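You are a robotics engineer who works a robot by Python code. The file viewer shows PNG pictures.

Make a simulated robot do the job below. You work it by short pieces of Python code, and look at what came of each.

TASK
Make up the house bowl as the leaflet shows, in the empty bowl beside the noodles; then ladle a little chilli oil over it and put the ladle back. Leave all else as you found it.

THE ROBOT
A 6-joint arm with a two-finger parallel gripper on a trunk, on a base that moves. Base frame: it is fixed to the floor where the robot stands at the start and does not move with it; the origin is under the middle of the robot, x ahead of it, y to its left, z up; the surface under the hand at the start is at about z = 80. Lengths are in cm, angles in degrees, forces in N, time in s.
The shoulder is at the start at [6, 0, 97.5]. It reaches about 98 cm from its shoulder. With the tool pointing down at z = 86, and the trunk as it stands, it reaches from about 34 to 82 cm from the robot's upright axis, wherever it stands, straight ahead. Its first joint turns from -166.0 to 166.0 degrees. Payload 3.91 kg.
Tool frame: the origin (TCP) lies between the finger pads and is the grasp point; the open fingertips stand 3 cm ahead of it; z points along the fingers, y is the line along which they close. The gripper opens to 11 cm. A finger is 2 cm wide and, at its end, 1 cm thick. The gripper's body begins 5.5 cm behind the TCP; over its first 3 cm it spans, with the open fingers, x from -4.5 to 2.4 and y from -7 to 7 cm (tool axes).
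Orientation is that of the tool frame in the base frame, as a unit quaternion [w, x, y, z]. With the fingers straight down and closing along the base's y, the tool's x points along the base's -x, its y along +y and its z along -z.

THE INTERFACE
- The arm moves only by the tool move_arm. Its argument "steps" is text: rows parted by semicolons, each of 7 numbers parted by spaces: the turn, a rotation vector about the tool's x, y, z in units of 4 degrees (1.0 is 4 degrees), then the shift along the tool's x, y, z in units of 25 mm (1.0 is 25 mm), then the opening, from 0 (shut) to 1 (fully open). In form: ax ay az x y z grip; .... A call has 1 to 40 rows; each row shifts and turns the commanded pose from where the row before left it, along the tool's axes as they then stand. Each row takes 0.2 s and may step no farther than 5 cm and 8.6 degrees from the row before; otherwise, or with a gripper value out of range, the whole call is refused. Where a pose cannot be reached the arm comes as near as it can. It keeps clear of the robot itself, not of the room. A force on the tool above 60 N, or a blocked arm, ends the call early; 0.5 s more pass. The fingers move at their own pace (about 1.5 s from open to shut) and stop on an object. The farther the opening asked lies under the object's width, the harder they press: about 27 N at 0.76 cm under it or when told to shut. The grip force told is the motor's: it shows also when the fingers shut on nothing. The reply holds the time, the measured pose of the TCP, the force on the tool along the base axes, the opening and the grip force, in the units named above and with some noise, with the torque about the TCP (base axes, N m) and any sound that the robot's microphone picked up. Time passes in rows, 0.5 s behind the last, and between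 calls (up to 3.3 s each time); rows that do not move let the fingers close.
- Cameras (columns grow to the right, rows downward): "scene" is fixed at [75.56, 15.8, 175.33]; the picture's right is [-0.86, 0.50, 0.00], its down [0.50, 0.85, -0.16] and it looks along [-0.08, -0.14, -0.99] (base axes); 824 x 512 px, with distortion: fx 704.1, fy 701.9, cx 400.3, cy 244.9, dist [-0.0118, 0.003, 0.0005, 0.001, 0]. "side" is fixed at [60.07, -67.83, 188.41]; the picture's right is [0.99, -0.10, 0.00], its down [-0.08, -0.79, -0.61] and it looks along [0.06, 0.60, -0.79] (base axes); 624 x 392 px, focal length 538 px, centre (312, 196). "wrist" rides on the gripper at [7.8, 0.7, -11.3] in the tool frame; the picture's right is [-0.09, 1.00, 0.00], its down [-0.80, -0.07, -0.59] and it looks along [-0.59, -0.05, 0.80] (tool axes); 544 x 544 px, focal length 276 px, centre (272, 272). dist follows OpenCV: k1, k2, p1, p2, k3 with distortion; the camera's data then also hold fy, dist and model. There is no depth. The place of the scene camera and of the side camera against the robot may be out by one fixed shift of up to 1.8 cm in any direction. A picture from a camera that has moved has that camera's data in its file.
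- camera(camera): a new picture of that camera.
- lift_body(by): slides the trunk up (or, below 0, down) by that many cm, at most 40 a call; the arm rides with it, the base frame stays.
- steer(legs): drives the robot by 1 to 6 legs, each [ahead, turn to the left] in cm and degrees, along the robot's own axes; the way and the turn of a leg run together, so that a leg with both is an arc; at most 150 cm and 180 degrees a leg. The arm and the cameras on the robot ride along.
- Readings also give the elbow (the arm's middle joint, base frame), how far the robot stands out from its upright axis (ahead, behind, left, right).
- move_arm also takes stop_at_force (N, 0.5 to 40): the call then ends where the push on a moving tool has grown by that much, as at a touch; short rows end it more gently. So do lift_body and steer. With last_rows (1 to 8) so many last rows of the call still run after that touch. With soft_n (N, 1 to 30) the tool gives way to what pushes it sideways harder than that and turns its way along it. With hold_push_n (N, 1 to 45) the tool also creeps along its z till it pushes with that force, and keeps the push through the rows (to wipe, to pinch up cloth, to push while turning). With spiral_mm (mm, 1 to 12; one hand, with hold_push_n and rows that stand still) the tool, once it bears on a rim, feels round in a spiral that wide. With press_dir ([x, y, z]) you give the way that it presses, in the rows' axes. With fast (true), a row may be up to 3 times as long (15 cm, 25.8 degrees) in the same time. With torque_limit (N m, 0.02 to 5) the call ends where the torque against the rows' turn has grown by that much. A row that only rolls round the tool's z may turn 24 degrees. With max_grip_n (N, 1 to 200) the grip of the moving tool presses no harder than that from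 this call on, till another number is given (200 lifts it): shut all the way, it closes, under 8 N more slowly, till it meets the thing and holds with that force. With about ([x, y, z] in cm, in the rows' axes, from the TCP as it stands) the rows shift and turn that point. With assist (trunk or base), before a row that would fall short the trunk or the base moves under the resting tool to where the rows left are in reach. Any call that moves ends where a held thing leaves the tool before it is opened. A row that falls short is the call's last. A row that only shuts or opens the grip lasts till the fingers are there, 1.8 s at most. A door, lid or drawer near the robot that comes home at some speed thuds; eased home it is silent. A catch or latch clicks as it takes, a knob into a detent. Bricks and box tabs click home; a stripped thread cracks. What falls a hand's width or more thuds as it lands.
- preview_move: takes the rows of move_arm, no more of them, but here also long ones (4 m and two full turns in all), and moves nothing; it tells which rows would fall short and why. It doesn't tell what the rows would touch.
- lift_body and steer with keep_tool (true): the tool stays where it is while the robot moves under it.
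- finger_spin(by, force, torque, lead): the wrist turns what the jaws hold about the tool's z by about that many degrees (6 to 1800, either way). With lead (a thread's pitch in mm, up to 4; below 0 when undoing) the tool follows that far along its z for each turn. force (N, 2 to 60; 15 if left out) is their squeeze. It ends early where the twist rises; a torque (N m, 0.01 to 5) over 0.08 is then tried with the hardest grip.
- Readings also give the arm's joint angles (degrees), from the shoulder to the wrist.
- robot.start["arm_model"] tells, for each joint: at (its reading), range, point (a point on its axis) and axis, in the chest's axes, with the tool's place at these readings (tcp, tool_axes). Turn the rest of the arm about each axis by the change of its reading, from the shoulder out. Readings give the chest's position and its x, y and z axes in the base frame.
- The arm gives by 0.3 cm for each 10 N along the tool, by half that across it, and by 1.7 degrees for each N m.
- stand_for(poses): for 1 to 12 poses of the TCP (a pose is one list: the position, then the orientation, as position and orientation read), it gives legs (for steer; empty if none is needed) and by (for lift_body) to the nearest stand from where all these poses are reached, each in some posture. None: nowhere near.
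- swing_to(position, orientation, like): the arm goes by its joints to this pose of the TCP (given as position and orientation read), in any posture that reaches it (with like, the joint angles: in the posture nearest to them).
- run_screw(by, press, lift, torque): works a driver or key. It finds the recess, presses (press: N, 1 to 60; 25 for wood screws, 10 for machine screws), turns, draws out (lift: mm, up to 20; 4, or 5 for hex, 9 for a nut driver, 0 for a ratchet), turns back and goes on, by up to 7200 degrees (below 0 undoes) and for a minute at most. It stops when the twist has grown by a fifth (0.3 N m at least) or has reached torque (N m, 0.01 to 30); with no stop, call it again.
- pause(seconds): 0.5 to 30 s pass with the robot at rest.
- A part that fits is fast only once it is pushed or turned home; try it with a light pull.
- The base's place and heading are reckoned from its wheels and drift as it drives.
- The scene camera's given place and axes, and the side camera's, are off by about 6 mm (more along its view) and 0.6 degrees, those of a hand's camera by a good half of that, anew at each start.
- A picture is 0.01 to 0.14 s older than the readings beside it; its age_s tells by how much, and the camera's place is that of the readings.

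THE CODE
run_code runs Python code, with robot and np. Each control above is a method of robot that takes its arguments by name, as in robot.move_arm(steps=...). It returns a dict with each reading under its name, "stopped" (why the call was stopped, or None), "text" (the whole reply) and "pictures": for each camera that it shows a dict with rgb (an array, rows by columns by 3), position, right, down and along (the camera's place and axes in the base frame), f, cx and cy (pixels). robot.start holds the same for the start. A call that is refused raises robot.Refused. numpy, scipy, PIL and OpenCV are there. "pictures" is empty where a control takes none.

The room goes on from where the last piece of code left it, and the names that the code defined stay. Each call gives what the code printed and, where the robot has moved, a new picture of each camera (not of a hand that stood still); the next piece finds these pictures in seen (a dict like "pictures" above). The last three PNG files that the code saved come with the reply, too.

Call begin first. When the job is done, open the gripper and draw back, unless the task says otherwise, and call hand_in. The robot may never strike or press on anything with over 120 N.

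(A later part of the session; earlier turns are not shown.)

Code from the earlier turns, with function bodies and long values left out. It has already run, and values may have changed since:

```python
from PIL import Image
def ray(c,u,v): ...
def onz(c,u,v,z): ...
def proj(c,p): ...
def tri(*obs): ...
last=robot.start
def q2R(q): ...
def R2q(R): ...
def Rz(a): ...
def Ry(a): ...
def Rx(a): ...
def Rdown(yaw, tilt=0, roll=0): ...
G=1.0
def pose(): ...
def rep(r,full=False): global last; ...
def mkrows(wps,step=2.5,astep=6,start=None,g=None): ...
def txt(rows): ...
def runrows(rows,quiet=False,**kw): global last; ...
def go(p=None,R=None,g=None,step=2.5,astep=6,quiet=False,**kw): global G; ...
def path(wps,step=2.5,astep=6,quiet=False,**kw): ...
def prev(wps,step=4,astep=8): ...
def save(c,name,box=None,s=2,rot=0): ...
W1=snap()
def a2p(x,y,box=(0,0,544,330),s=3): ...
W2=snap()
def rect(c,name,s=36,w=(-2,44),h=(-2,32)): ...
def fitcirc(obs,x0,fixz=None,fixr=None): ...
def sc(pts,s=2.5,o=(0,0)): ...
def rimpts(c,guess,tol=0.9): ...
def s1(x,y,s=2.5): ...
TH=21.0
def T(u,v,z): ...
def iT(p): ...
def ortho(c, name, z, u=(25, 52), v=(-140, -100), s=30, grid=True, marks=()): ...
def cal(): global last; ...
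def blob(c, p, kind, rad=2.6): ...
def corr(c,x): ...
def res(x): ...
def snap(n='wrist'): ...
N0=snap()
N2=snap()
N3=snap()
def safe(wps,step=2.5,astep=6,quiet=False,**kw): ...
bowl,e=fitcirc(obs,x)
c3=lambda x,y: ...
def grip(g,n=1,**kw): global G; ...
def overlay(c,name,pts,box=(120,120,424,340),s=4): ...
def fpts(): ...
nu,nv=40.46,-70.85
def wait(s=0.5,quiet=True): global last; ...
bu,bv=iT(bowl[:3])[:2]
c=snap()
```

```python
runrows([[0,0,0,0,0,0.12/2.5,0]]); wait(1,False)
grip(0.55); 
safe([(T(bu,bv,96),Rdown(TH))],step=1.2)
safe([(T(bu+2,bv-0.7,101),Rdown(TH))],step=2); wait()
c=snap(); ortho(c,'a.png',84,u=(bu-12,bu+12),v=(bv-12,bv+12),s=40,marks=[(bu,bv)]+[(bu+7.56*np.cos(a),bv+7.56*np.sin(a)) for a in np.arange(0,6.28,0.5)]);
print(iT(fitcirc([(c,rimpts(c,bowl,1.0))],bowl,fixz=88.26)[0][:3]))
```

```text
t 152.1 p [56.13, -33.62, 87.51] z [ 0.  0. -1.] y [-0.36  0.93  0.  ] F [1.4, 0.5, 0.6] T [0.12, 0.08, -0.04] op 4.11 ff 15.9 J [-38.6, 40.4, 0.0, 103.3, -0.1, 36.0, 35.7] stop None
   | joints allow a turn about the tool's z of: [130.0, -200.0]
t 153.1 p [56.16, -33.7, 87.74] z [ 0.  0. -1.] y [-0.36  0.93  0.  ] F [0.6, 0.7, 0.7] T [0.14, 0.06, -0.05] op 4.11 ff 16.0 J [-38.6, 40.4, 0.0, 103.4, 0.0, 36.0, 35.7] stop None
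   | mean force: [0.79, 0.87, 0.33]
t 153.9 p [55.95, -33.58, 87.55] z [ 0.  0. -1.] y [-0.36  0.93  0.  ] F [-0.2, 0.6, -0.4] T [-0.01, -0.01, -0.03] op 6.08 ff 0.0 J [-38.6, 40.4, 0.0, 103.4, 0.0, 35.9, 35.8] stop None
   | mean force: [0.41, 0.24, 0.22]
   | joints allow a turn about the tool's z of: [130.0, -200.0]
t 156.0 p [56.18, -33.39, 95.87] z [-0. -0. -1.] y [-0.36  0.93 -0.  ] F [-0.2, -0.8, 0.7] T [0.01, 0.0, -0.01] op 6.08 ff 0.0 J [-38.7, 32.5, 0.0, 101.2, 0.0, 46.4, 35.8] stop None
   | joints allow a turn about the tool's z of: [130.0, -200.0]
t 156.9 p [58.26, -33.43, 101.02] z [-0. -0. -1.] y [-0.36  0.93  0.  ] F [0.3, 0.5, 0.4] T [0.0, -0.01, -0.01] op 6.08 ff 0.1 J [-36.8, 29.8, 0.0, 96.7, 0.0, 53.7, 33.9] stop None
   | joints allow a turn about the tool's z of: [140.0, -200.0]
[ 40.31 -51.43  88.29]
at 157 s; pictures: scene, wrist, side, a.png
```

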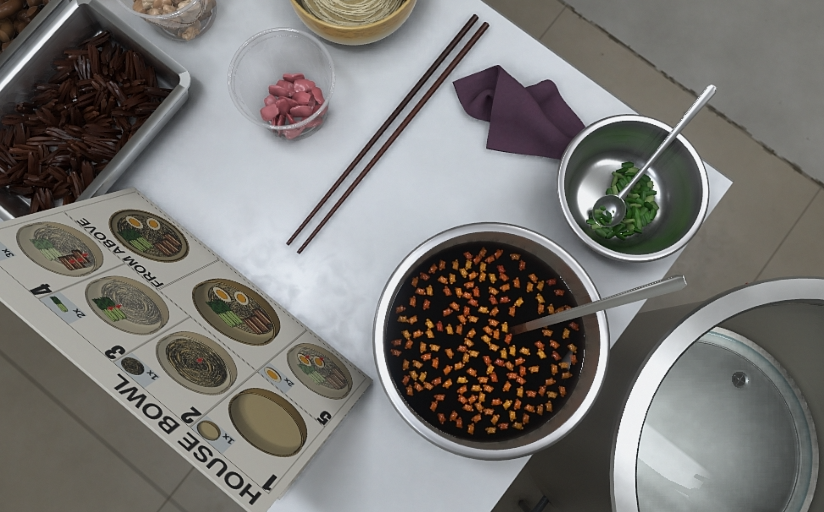

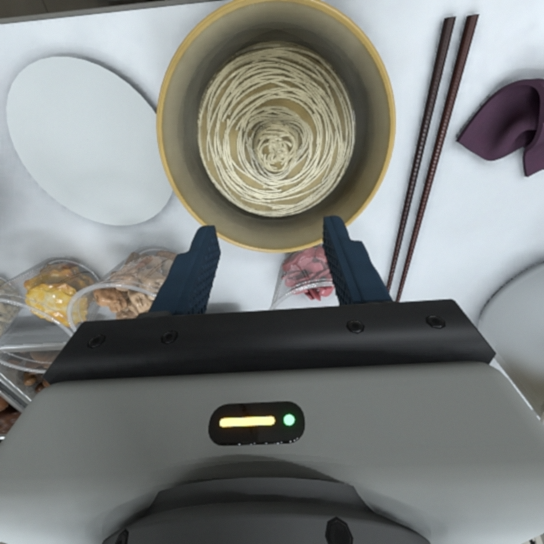

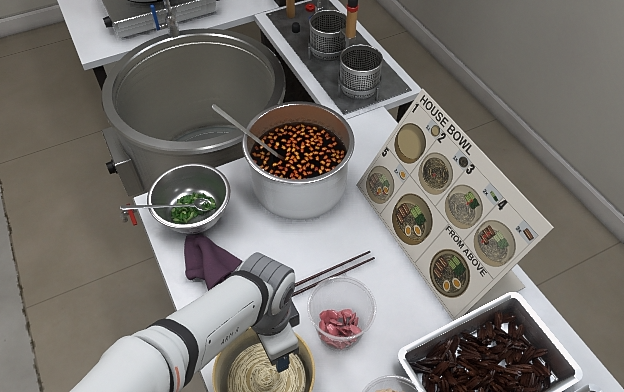

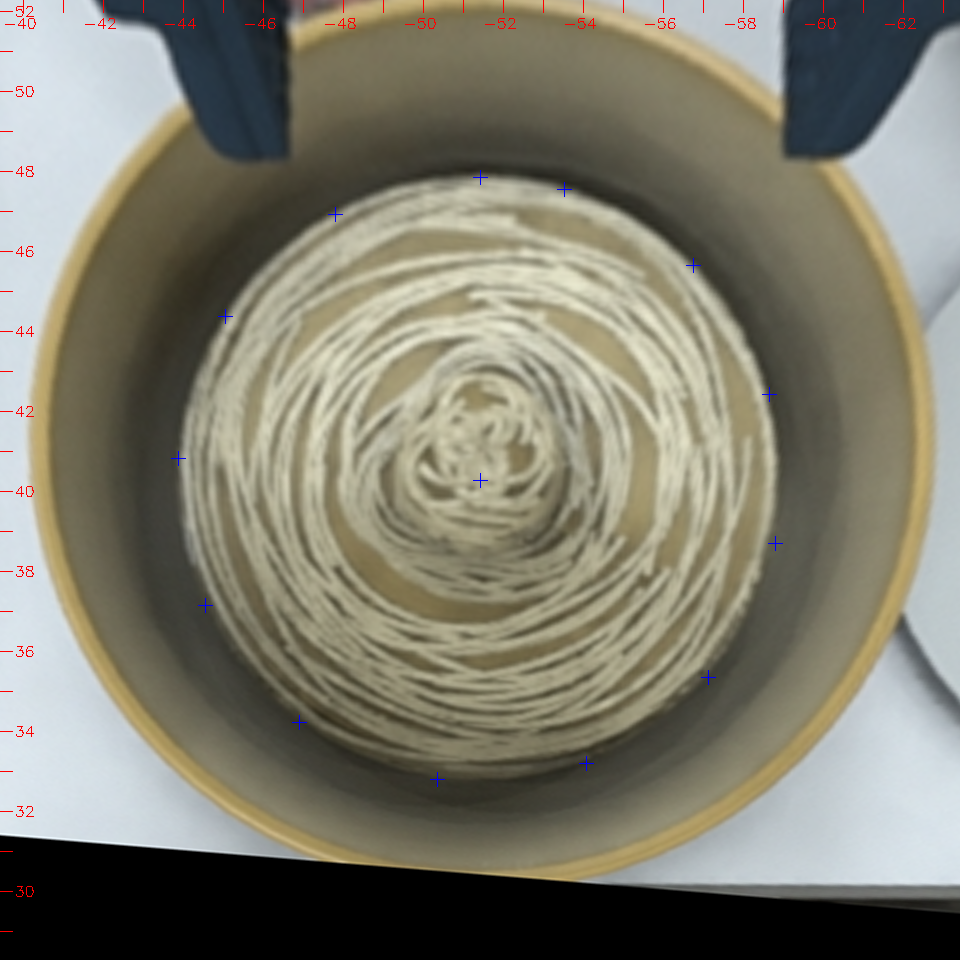

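```python
zs=np.arange(81,88.6,0.75)
for c,(u,v) in [(N2,s1(900,370)),(N2,s1(930,255)),(N2,s1(1000,150)),(N3,c3(280,470)),(N3,c3(243,620)),(N3,c3(150,740)),(N3,c3(0,870)),(N0,(371,148)),(N0,(385,102))]:
    print(np.array([np.linalg.norm(onz(c,u,v,z)[:2]-bowl[:2]) for z in zs]))
print(zs)
ZT=110
def to_tray(u,v,yaw=0,z=97):
    p,R=pose(); q=iT(p)
    safe([(T(q[0],q[1],ZT),None),(T(42,-75,ZT),Rdown(TH+yaw*0.4)),(T(42,-110,ZT),Rdown(TH+yaw*0.9)),(T(u,v,ZT-3),Rdown(TH+yaw)),(T(u,v,z),Rdown(TH+yaw))],step=3,astep=8)
print('spoon tip',tri((W1,*a2p(1018,225)),(W2,*a2p(875,263))), iT(tri((W1,*a2p(1018,225)),(W2,*a2p(875,263)))[0]))
to_tray(39,-122,0,99); wait()
T5=snap(); ortho(T5,'a.png',81.5,u=(27,50),v=(-139,-105),s=45);
```

```text
[ 8.4   8.6   8.8   9.01  9.22  9.44  9.66  9.88 10.11 10.34 10.57]
[ 8.33  8.58  8.83  9.07  9.32  9.57  9.81 10.06 10.31 10.55 10.8 ]
[ 8.54  8.72  8.92  9.11  9.32  9.52  9.73  9.95 10.17 10.39 10.61]
[ 8.42  8.59  8.8   9.05  9.33  9.65  9.99 10.36 10.75 11.17 11.6 ]
[ 8.24  8.64  9.05  9.46  9.89 10.33 10.77 11.22 11.67 12.13 12.59]
[ 7.93  8.41  8.88  9.36  9.84 10.32 10.8  11.28 11.76 12.24 12.72]
[ 7.89  8.35  8.81  9.28  9.74 10.22 10.69 11.16 11.64 12.12 12.6 ]
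[ 8.18  8.39  8.61  8.83  9.06  9.29  9.52  9.76 10.01 10.26 10.51]
[ 8.31  8.58  8.84  9.11  9.38  9.65  9.92 10.19 10.46 10.73 11.  ]
[81.   81.75 82.5  83.25 84.   84.75 85.5  86.25 87.   87.75 88.5 ]
spoon tip (array([ 58.17, -84.25,  97.56]), array([0.04, 0.04])) [ 24.12 -99.51  97.56]
t 164.3 p [80.31, -100.14, 98.97] z [-0.  0. -1.] y [-0.36  0.93  0.  ] F [0.1, 0.4, 0.1] T [-0.01, -0.03, -0.04] op 6.08 ff 0.0 J [40.0, 34.7, 0.0, 91.7, 0.0, 53.7, -42.9] stop None
   | joints allow a turn about the tool's z of: [210.0, -130.0]
at 165 s; pictures: scene, wrist, side, a.png
```

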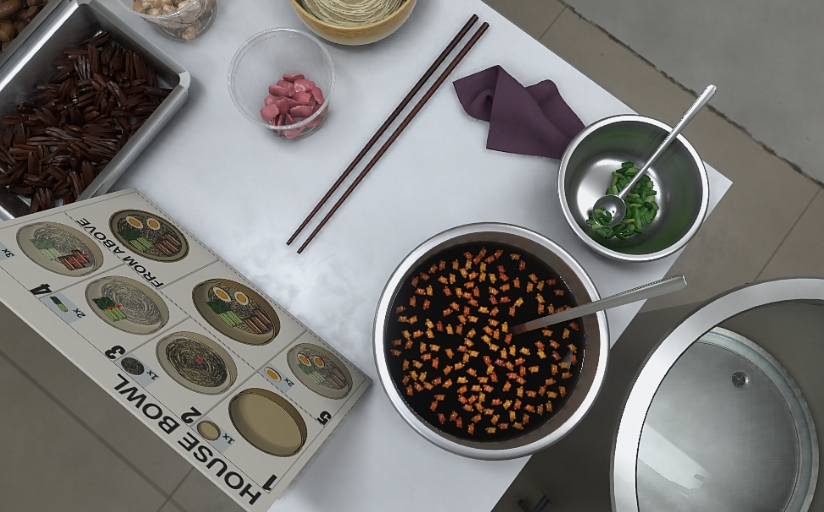

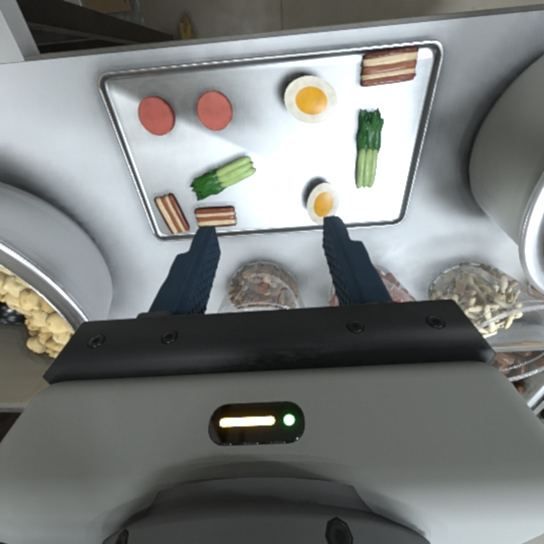

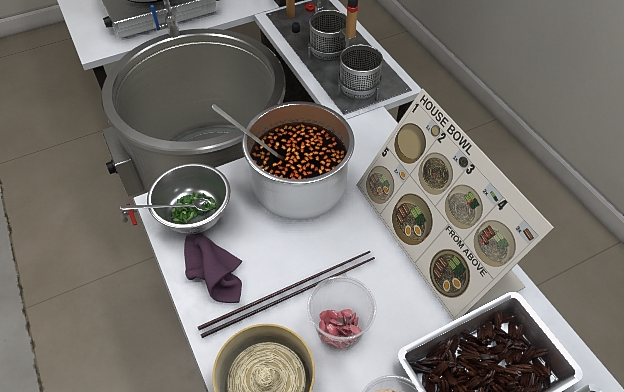

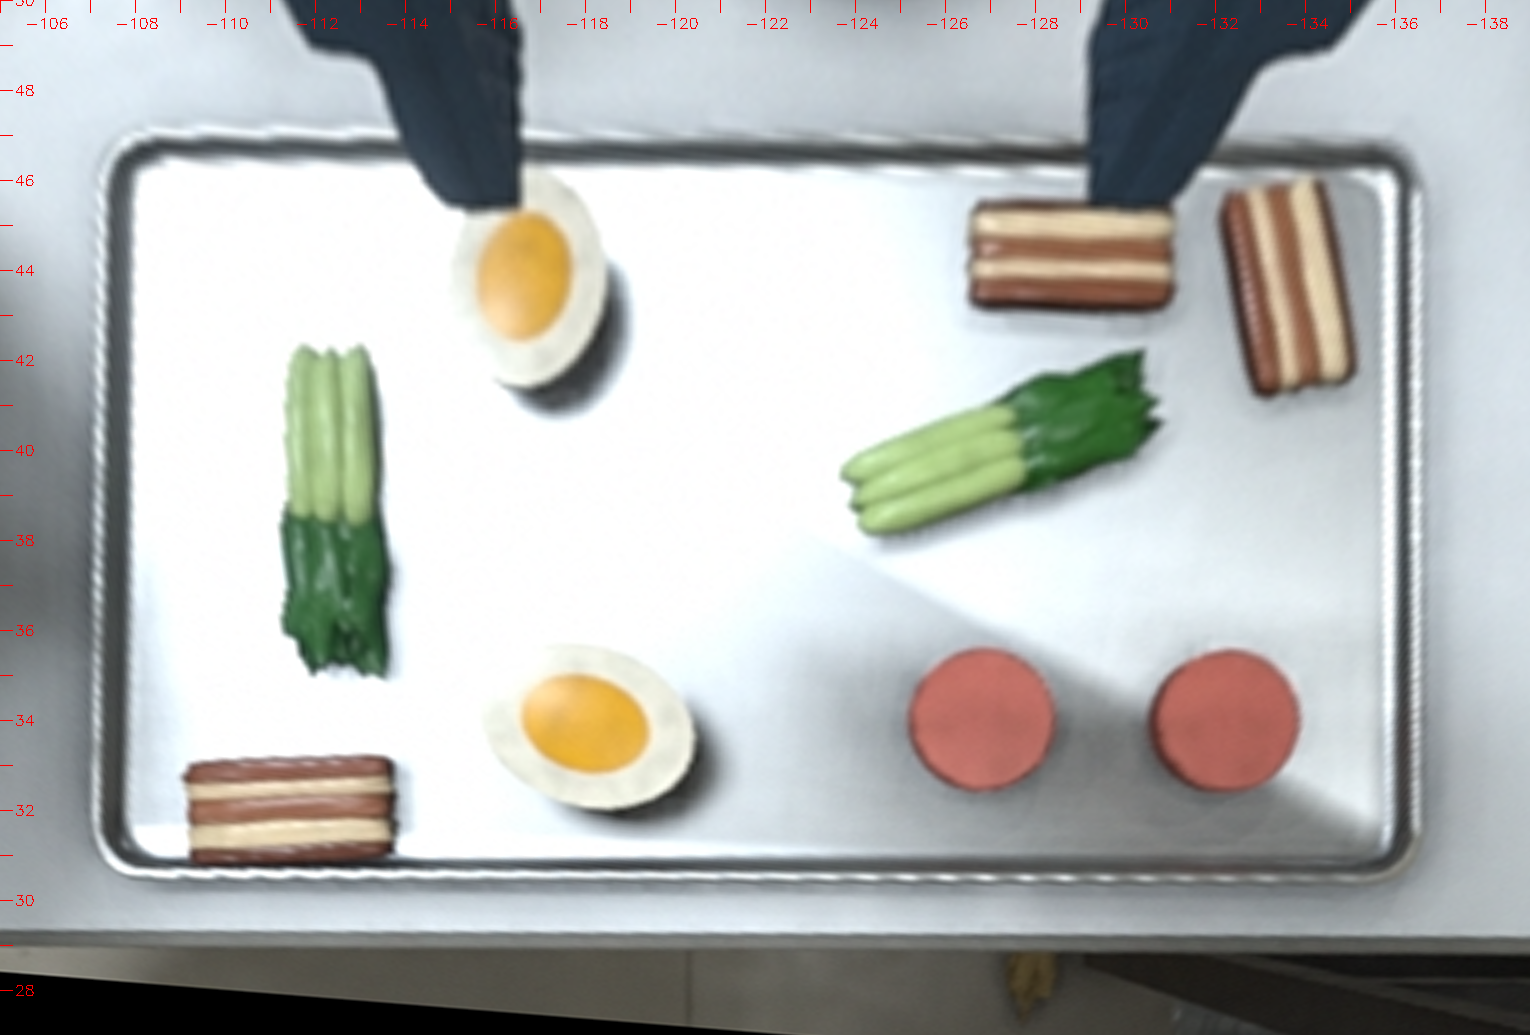

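```python
safe([(T(52,-126,110),Rdown(TH))]); wait(); K1=snap()
safe([(T(54,-116,112),Rdown(TH))]); wait(); K2=snap()
a=ortho(K1,None,92,u=(30,66),v=(-150,-98),s=24); b=ortho(K2,None,92,u=(30,66),v=(-150,-98),s=24)
Image.fromarray(a).save('a.png');Image.fromarray(b).save('b.png')
```

```text
t 166.6 p [93.63, -99.02, 109.99] z [-0.  0. -1.] y [-0.36  0.93  0.  ] F [-0.1, 0.9, 0.0] T [0.01, -0.02, 0.0] op 6.08 ff 0.1 J [35.0, 49.7, 0.0, 46.4, 0.0, 84.1, -38.0] stop None
   | joints allow a turn about the tool's z of: [210.0, -130.0]
t 168.5 p [92.01, -88.74, 111.97] z [-0.  0. -1.] y [-0.36  0.93  0.  ] F [0.4, -1.2, -0.6] T [-0.02, 0.0, 0.03] op 6.08 ff 0.0 J [27.0, 41.3, 0.0, 58.7, 0.0, 80.1, -29.9] stop None
   | joints allow a turn about the tool's z of: [200.0, -140.0]
at 169 s; pictures: scene, wrist, side, a.png, b.png
```

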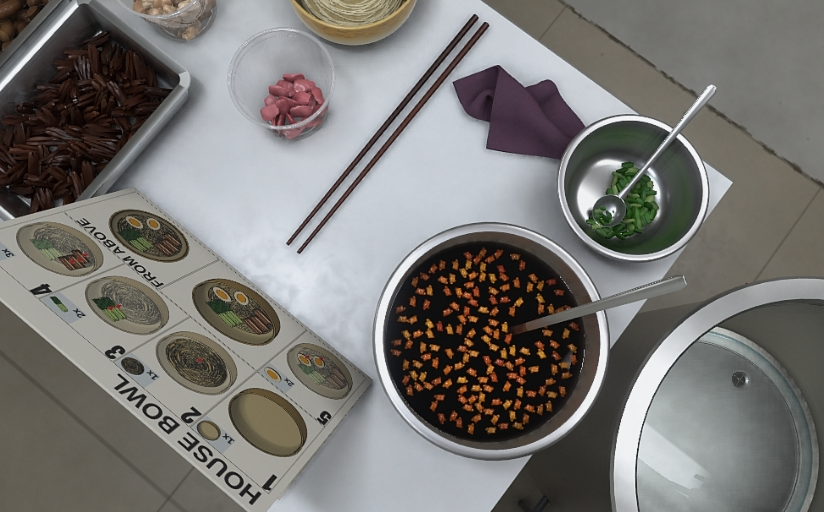

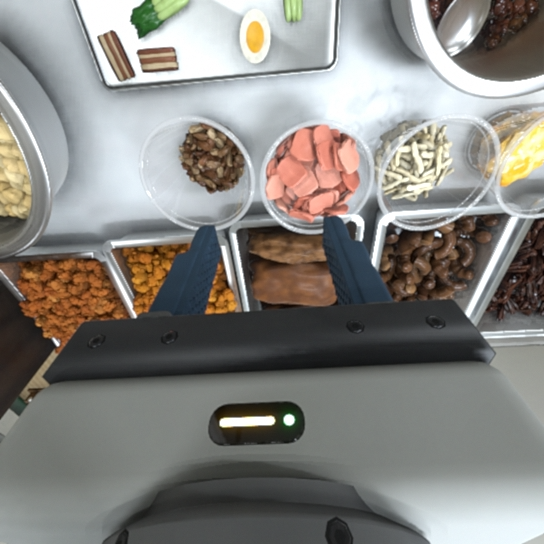

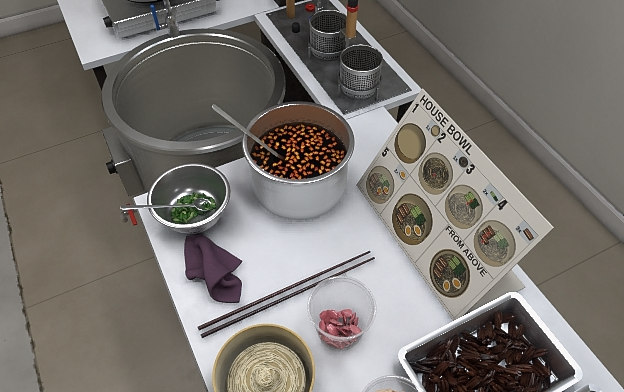

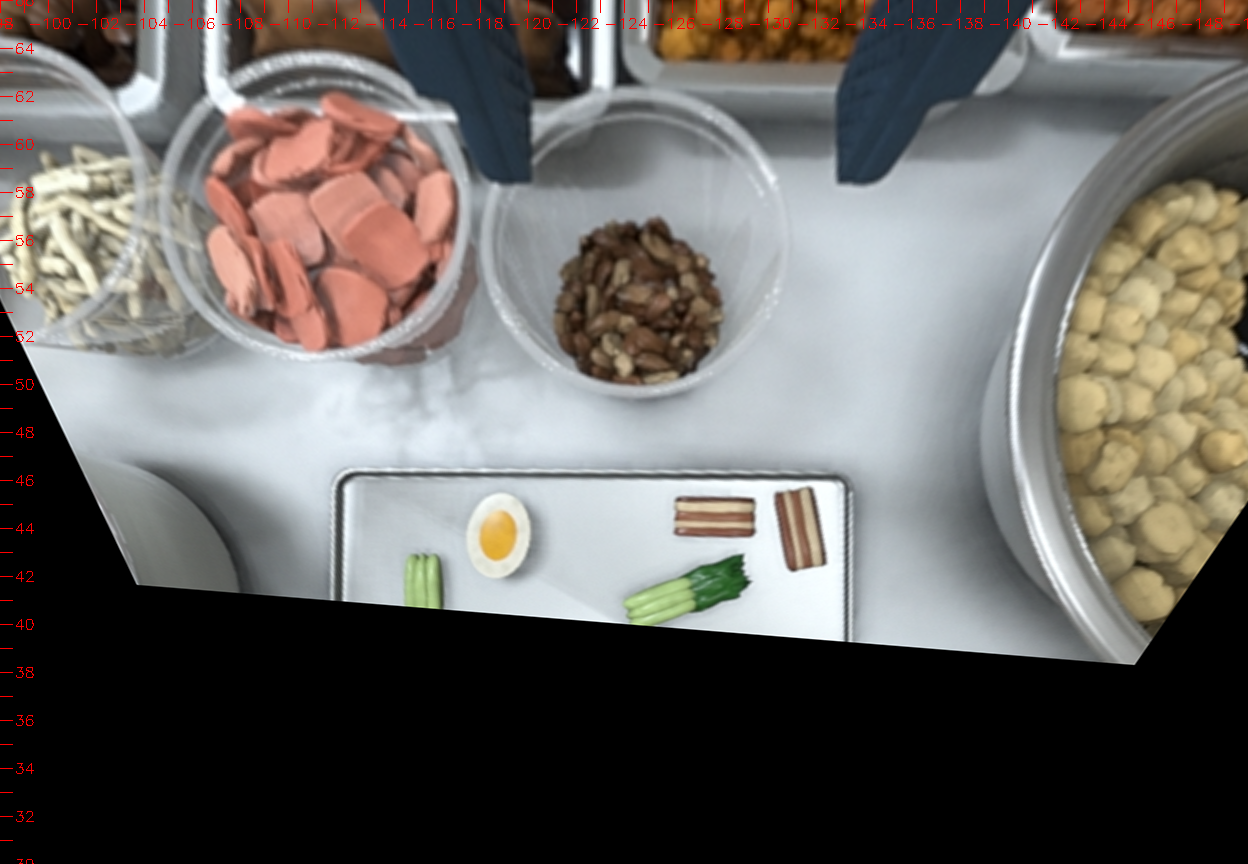

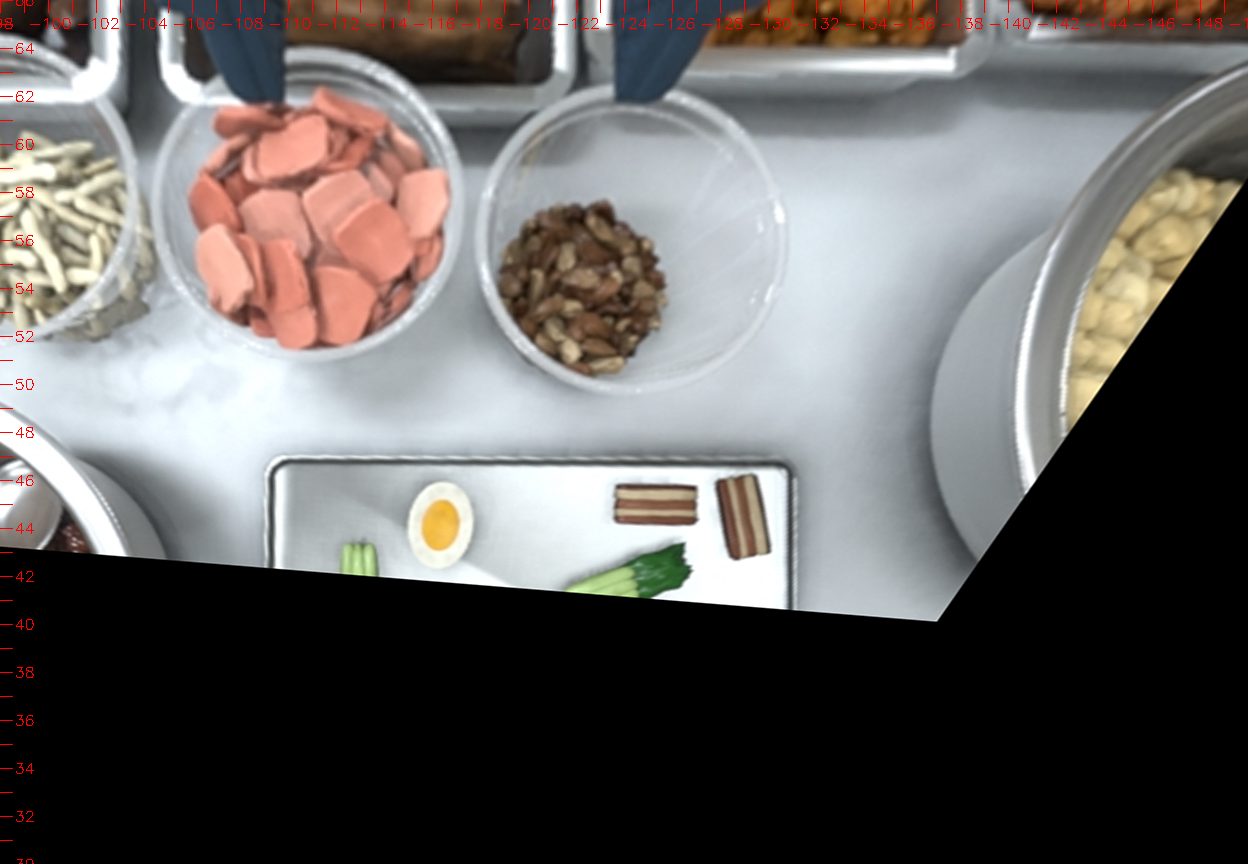

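```python
OBS=[('nutcup',55.8,-124.4,6.4,92.9),('sauscup',57.3,-111.2,6.4,92.9),('basin',49,-157,17,91.6),('pot2',38.8,-92.8,11.3,93.8),('spoon',24.1,-99.5,1.5,98.2),('spoon2',29,-97,1.5,96)]
def bodypts():
    pts=[]
    for z in np.arange(-5.5,-14,-1.0):
        for x in np.linspace(-4.5,2.4 if z>-8.5 else 4.5,8):
            for y in np.linspace(-7,7,15): pts.append((x,y,z))
    for z in np.arange(-9,-14,-1.0):
        for x in (6,8,10.5):
            for y in (-2.5,0,3.5): pts.append((x,y,z))
    return np.array(pts)
BP=bodypts()
def clear(p,R):
    q=(np.array(p)+BP@R.T)@Rz(TH)
    out={}
    for n,u,v,r,h in OBS:
        dr=np.hypot(q[:,0]-u,q[:,1]-v)-r; dz=q[:,2]-h
        d=np.where((dr>0)&(dz>0),np.hypot(dr,dz),np.maximum(dr,dz)).min()
        if d<4: out[n]=round(float(d),1)
    return out
for n,u,v,ps in [('G2',40.09,-127.27,-69),('G2',40.09,-127.27,111),('G1',38.65,-112.44,92.4),('A',32,-111.4,0),('B',43.9,-128.8,0),('C',43.6,-133.6,8),('C',43.6,-133.6,98),('C',43.6,-133.6,-82),('E1',33.75,-118.1,78),('E1',33.75,-118.1,-102),('E2',43.4,-116.8,-5),('E2',43.4,-116.8,175)]:
    print(n,ps,clear(T(u,v,83.7),Rdown(TH+ps)))
grip(0.1,quiet=True)
safe([(T(39,-120,100),Rdown(TH)),(T(38.5,-120,86),Rdown(TH))]); wait()
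safe([(T(38.5,-120,82.9),Rdown(TH))],step=0.2,stop_at_force=2.5); wait(0.5,False)
zfl=last['position'][2]; print('tcp z at floor',zfl)
safe([(T(38.5,-120,90),Rdown(TH))])
```

```text
G2 -69 {'nutcup': 2.3}
G2 111 {'nutcup': 2.3, 'basin': 3.7}
G1 92.4 {'pot2': 3.8}
A 0 {'pot2': 0.5}
B 0 {'nutcup': 1.0}
C 8 {'nutcup': 2.5, 'basin': -0.1}
C 98 {'nutcup': 0.6, 'basin': 1.1}
C -82 {'nutcup': 0.6, 'basin': 2.4}
E1 78 {}
E1 -102 {}
E2 -5 {'nutcup': 2.1, 'sauscup': 2.5}
E2 175 {'nutcup': -0.2, 'sauscup': -0.2}
t 174.3 p [78.83, -98.34, 86.04] z [-0.  0. -1.] y [-0.36  0.93  0.  ] F [-0.1, 0.7, 0.1] T [-0.01, -0.01, 0.02] op 1.08 ff 0.0 J [38.8, 44.0, 0.0, 98.8, 0.1, 37.3, -41.8] stop None
   | joints allow a turn about the tool's z of: [210.0, -130.0]
t 178.3 p [78.91, -98.13, 83.44] z [-0.  0. -1.] y [-0.36  0.93  0.  ] F [-0.4, 0.2, 1.3] T [-0.02, 0.0, 0.01] op 1.08 ff 0.2 J [38.6, 46.9, 0.0, 98.5, 0.1, 34.8, -41.6] stop stopped in row 15: the force on the tool changed by as much as was asked; the commanded pose now lies on the row's line, as far along as the tool got
   | joints allow a turn about the tool's z of: [210.0, -130.0]
   | stopped in row 15: the force on the tool changed by as much as was asked; the commanded pose now lies on the row's line, as far along as the tool got
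t 178.9 p [78.91, -98.13, 83.44] z [-0.  0. -1.] y [-0.36  0.93  0.  ] F [0.2, 0.0, 0.5] T [-0.04, 0.0, -0.01] op 1.08 ff 0.1 J [38.6, 46.9, 0.0, 98.5, 0.1, 34.7, -41.6] stop None
   | mean force: [0.1, 0.15, 0.93]
tcp z at floor 83.44
t 179.9 p [78.8, -98.18, 89.94] z [ 0. -0. -1.] y [-0.36  0.93 -0.  ] F [0.5, -0.2, 0.2] T [-0.03, -0.01, 0.0] op 1.08 ff 0.1 J [38.7, 39.9, 0.0, 99.0, -0.1, 40.8, -41.6] stop None
   | joints allow a turn about the tool's z of: [210.0, -130.0]
at 180 s; pictures: scene, wrist, side
```

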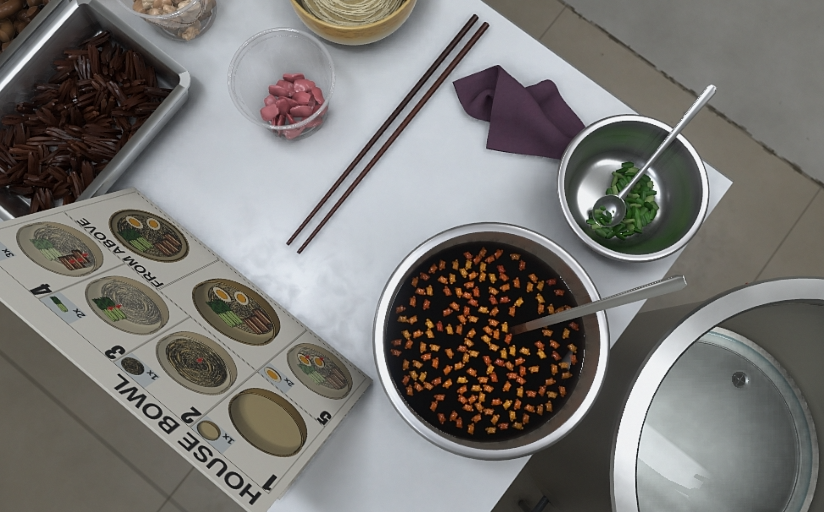

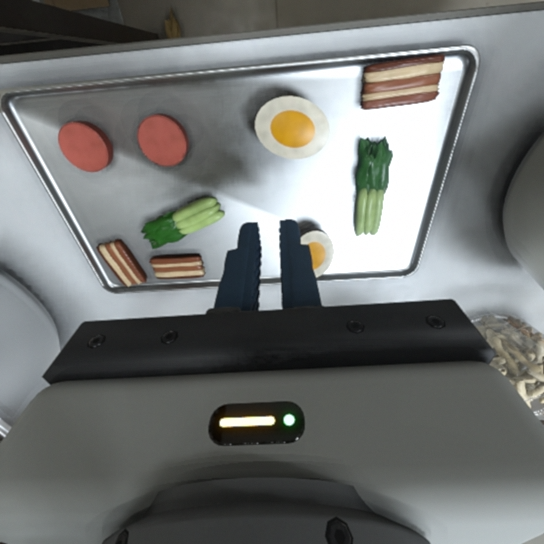

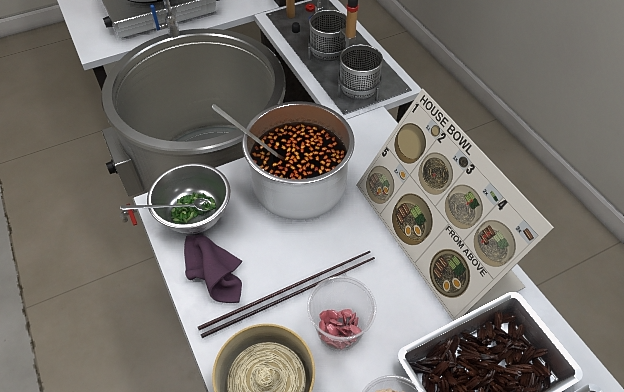

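```python
def fine(u,v,z,ps,R=None,tol=0.08,n=2):
    R=Rdown(TH+ps) if R is None else R
    for i in range(n):
        wait()
        e=T(u,v,z)-pose()[0]
        if np.linalg.norm(e)<tol: break
        runrows(mkrows([(T(u,v,z),R)],1,3),quiet=True)
    wait(); print('at',iT(last['position']),'op',last['opening'])
def foot(u,v,ps,w):
    R=Rz(ps); return [tuple((np.array([u,v,0])+R@np.array([x,s*y,0]))[:2]) for s in(-1,1) for x in(-0.85,0.85) for y in (w/2,w/2+1)]
def look(u,v,z,ps=None,w=None,name='a.png',rad=7,s=60,marks=()):
    c=snap(); m=list(marks)+[(u,v)]+(foot(u,v,ps,w) if ps is not None else [])
    ortho(c,name,z,u=(u-rad,u+rad),v=(v-rad,v+rad),s=s,marks=m); return c
def hover(u,v,ps,w,z=88,zs=96):
    global G
    p,R=pose(); q=iT(p); G=w/11
    safe([(T(q[0],q[1],max(q[2],zs)),None),(T(u,v,zs),Rdown(TH+ps)),(T(u,v,z),None)],quiet=True,astep=8)
    fine(u,v,z,ps)
hover(40.09,-127.27,-69,3.7)
look(40.09,-127.27,81.2,-69,3.7);
```

```text
at [  40.12 -127.15   88.04] op 3.68
at 186 s; pictures: scene, wrist, side, a.png
```

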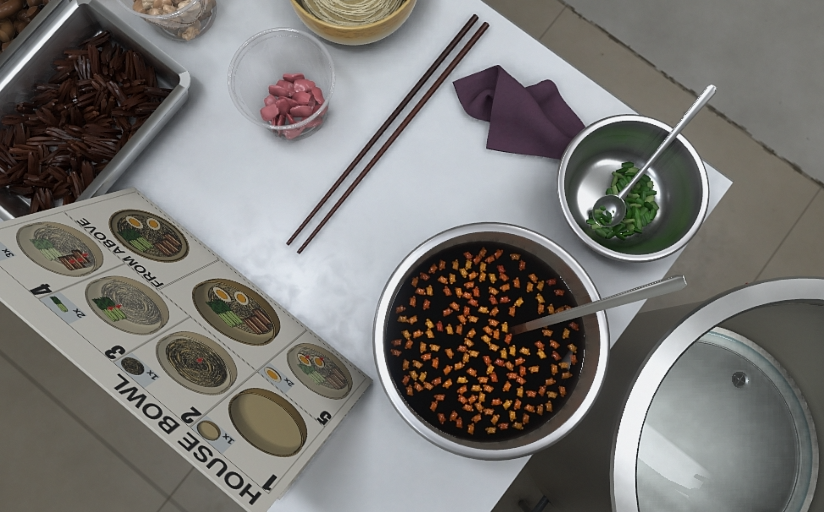

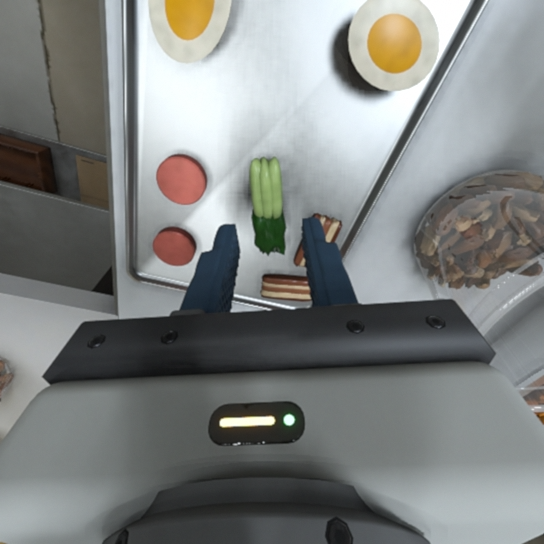

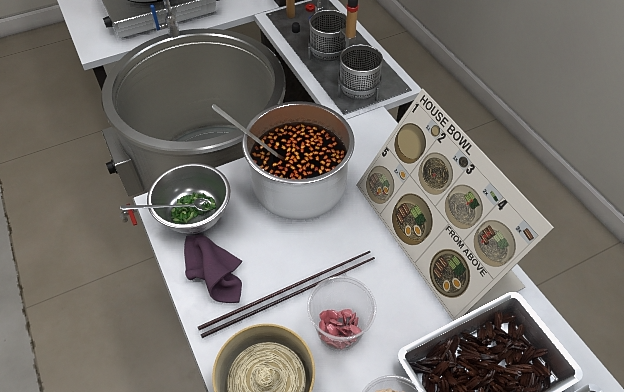

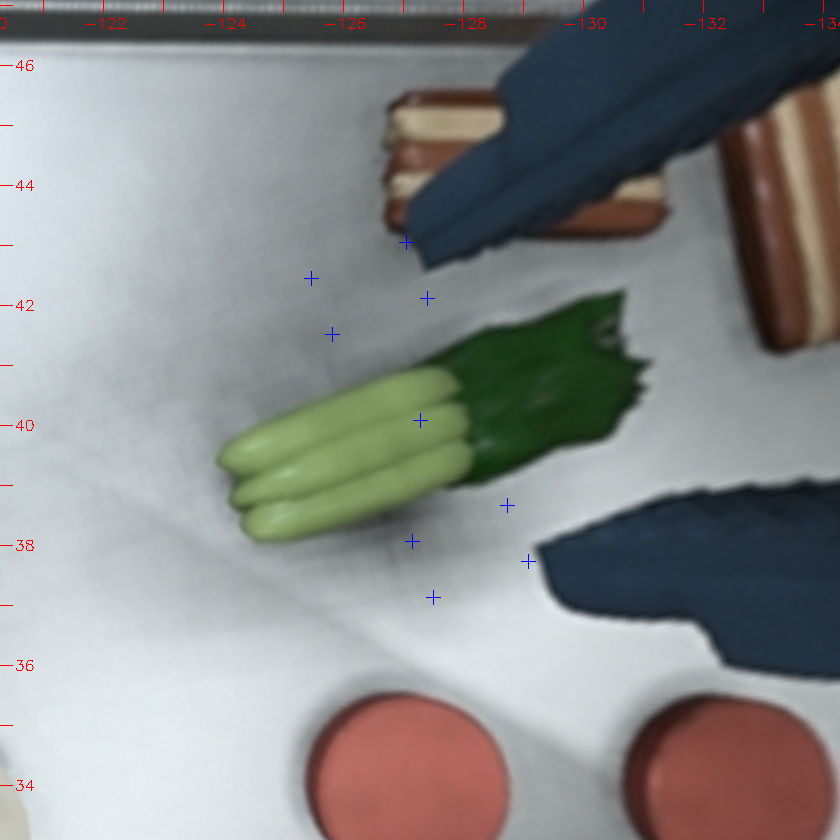

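```python
def pick(u,v,ps,w,zt,force=6,lift=5):
    global G
    G=w/11
    safe([(T(u,v,zt+2.2),Rdown(TH+ps))],step=1,quiet=True); fine(u,v,zt+2.2,ps)
    r=safe([(T(u,v,zt),Rdown(TH+ps))],step=0.3,stop_at_force=2.5,quiet=True)
    wait(); print('down',iT(last['position']))
    if r['stopped'] and last['position'][2]>zt+0.2: print('early touch'); return False
    grip(0,max_grip_n=force,quiet=True); wait(0.8)
    print('grip',last['opening'],last['finger_force'],iT(last['position']))
    if lift:
        safe([(T(u,v,zt+lift),Rdown(TH+ps))],step=0.8,quiet=True); wait(0.8,False)
    return True
pick(39.92,-127.15,-69,3.2,83.65)
save(snap(),'a.png',(170,130,370,320),4)
```

```text
at [  39.85 -127.15   85.83] op 3.2
down [  39.75 -127.16   83.71]
grip 2.19 6.3 [  39.73 -127.18   83.74]
t 195.9 p [82.91, -104.32, 88.15] z [ 0.  0. -1.] y [0.74 0.67 0.  ] F [0.5, 0.0, -0.4] T [0.01, -0.02, 0.01] op 0.0 ff 0.4 J [42.7, 48.4, 0.0, 85.1, 0.3, 46.4, 23.2] stop stopped in row 7: the held thing left the tool; the commanded pose is now the measured one
   | joints allow a turn about the tool's z of: [150.0, -190.0]
   | stopped in row 7: the held thing left the tool; the commanded pose is now the measured one
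Traceback (most recent call last):
  File "code31", line 14, in <module>
    pick(39.92,-127.15,-69,3.2,83.65)
    ~~~~^^^^^^^^^^^^^^^^^^^^^^^^^^^^^
  File "code31", line 12, in pick
    safe([(T(u,v,zt+lift),Rdown(TH+ps))],step=0.8,quiet=True); wait(0.8,False)
    ~~~~^^^^^^^^^^^^^^^^^^^^^^^^^^^^^^^^^^^^^^^^^^^^^^^^^^^^^
  File "code20", line 9, in safe
    if r['stopped'] and 'stop_at_force' not in kw: raise RuntimeError('stopped')
                                                   ^^^^^^^^^^^^^^^^^^^^^^^^^^^^^
RuntimeError: stopped
at 196 s; pictures: scene, wrist, side
```

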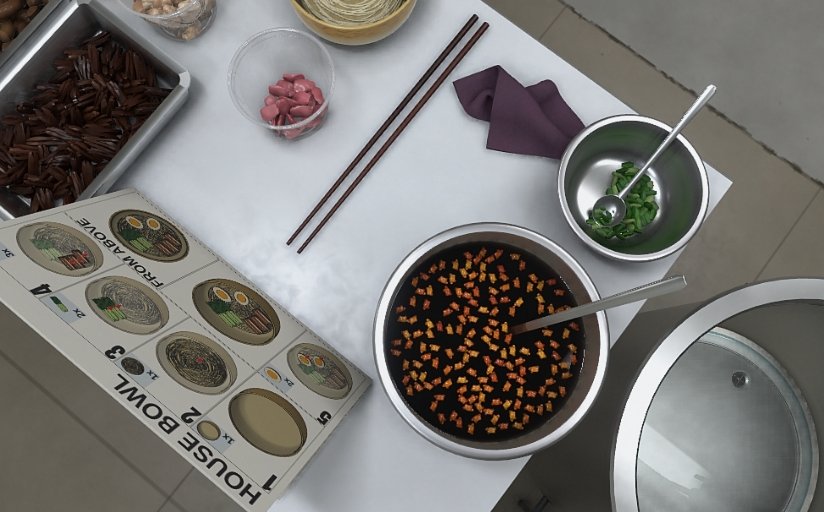

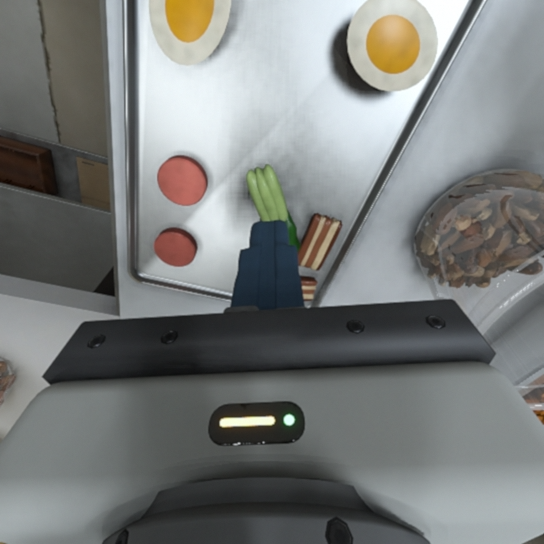

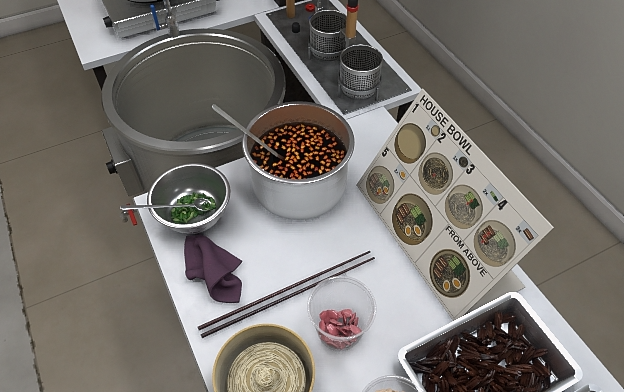

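```python
grip(0.6,quiet=True)
safe([(T(40,-128,90),None)],quiet=True); wait()
c=look(40,-127.3,81.1); save(c,'b.png',(190,100,370,300),5)
```

```text
at 198 s; pictures: scene, wrist, side, a.png, b.png
```

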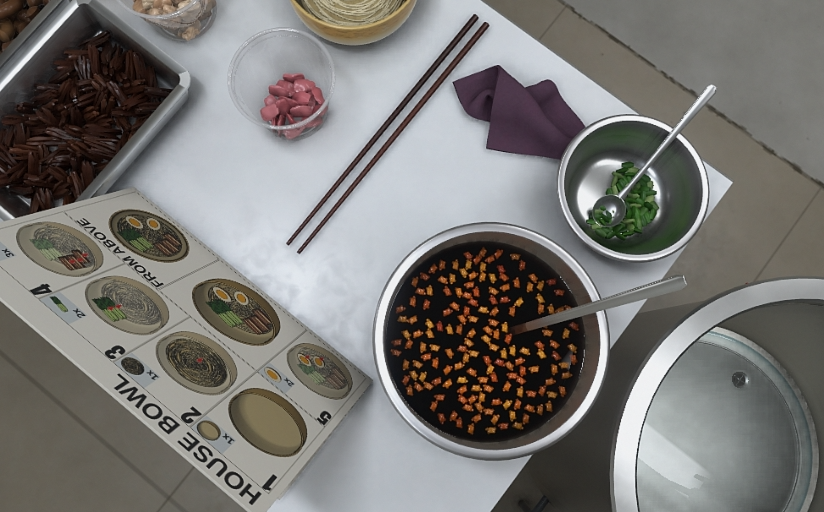

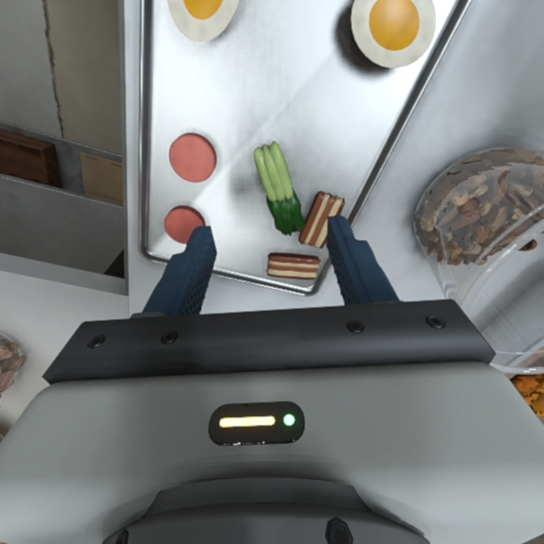

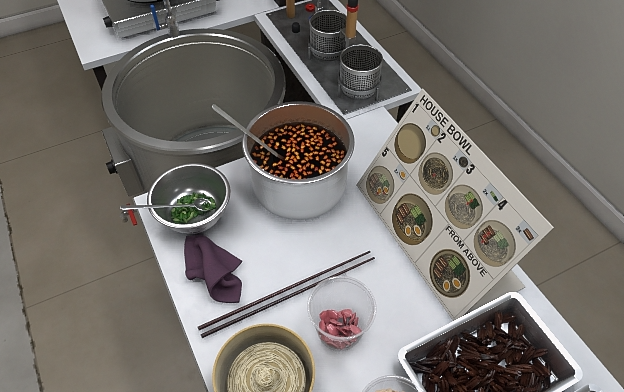

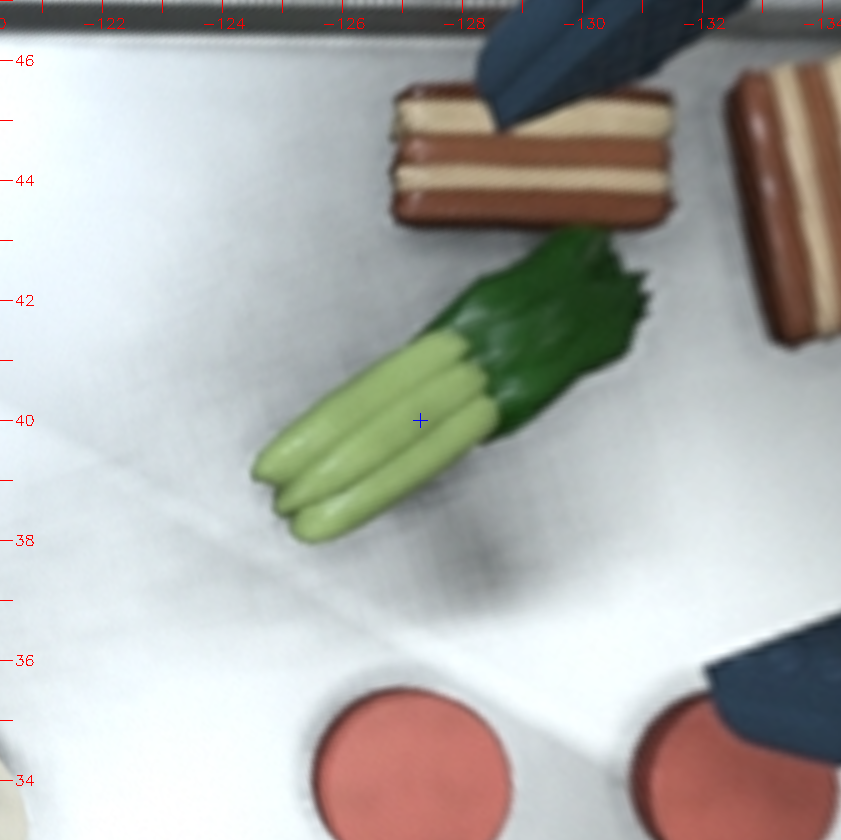

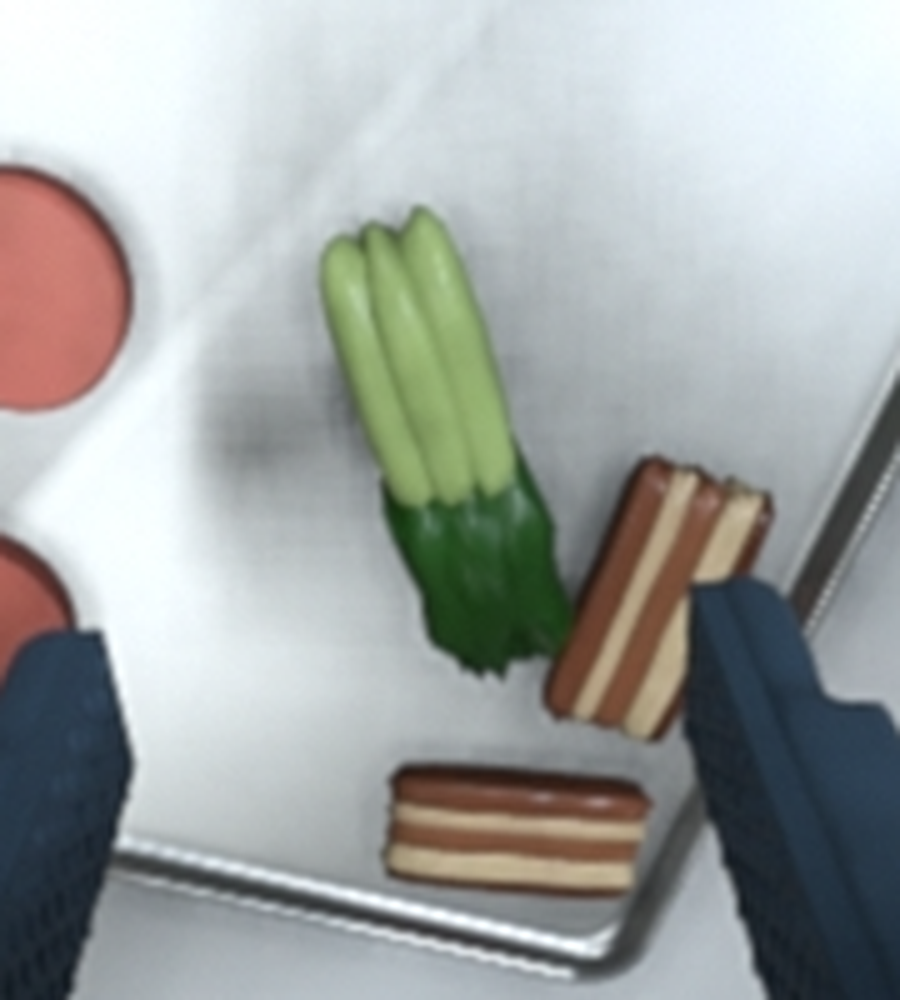

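```python
def pick(u,v,ps,w,zt=None,force=9,lift=1.0,zfloor=83.44):
    global G
    G=w/11
    z0=(zfloor if zt is None else zt)
    safe([(T(u,v,z0+2.2),Rdown(TH+ps))],step=1,quiet=True); fine(u,v,z0+2.2,ps)
    r=safe([(T(u,v,z0-(0.3 if zt is None else 0)),Rdown(TH+ps))],step=0.2,stop_at_force=2.5,quiet=True)
    wait(); print('down',iT(last['position']),last.get('mean force'))
    if r['stopped'] and last['position'][2]>z0+0.25: print('early touch'); return False
    grip(0,max_grip_n=force,quiet=True); wait(0.8)
    print('grip',last['opening'],last['finger_force'],iT(last['position']),last.get('mean force'))
    if lift:
        p,R=pose(); go(p+[0,0,lift],R,step=0.25,quiet=True); wait(1.5,False)
    return True
pick(40.15,-127.25,-56,3.1)
save(snap(),'a.png',(170,130,370,320),4)
```

```text
at [  40.16 -127.3    85.55] op 3.18
t 205.8 p [83.14, -104.47, 83.48] z [ 0. -0. -1.] y [ 0.57  0.82 -0.  ] F [0.2, -0.5, 1.2] T [-0.01, 0.0, -0.03] op 3.17 ff 0.0 J [42.6, 53.3, 0.0, 84.1, -0.3, 42.5, 10.8] stop stopped in row 13: the force on the tool changed by as much as was asked; the commanded pose now lies on the row's line, as far along as the tool got
   | joints allow a turn about the tool's z of: [160.0, -180.0]
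   | stopped in row 13: the force on the tool changed by as much as was asked; the commanded pose now lies on the row's line, as far along as the tool got
down [  40.18 -127.33   83.48] [-0.1, -0.8, 0.65]
grip 2.2 7.1 [  40.23 -127.3    83.48] [0.0, -0.01, 0.7]
t 210.9 p [83.06, -104.58, 84.46] z [-0. -0. -1.] y [ 0.57  0.82 -0.  ] F [0.3, -0.5, -0.7] T [0.0, -0.03, 0.02] op 2.2 ff 7.3 J [42.6, 52.2, 0.0, 84.2, -0.2, 43.5, 10.7] stop None
   | mean force: [0.03, -0.04, -0.3]
at 211 s; pictures: scene, wrist, side, a.png
```

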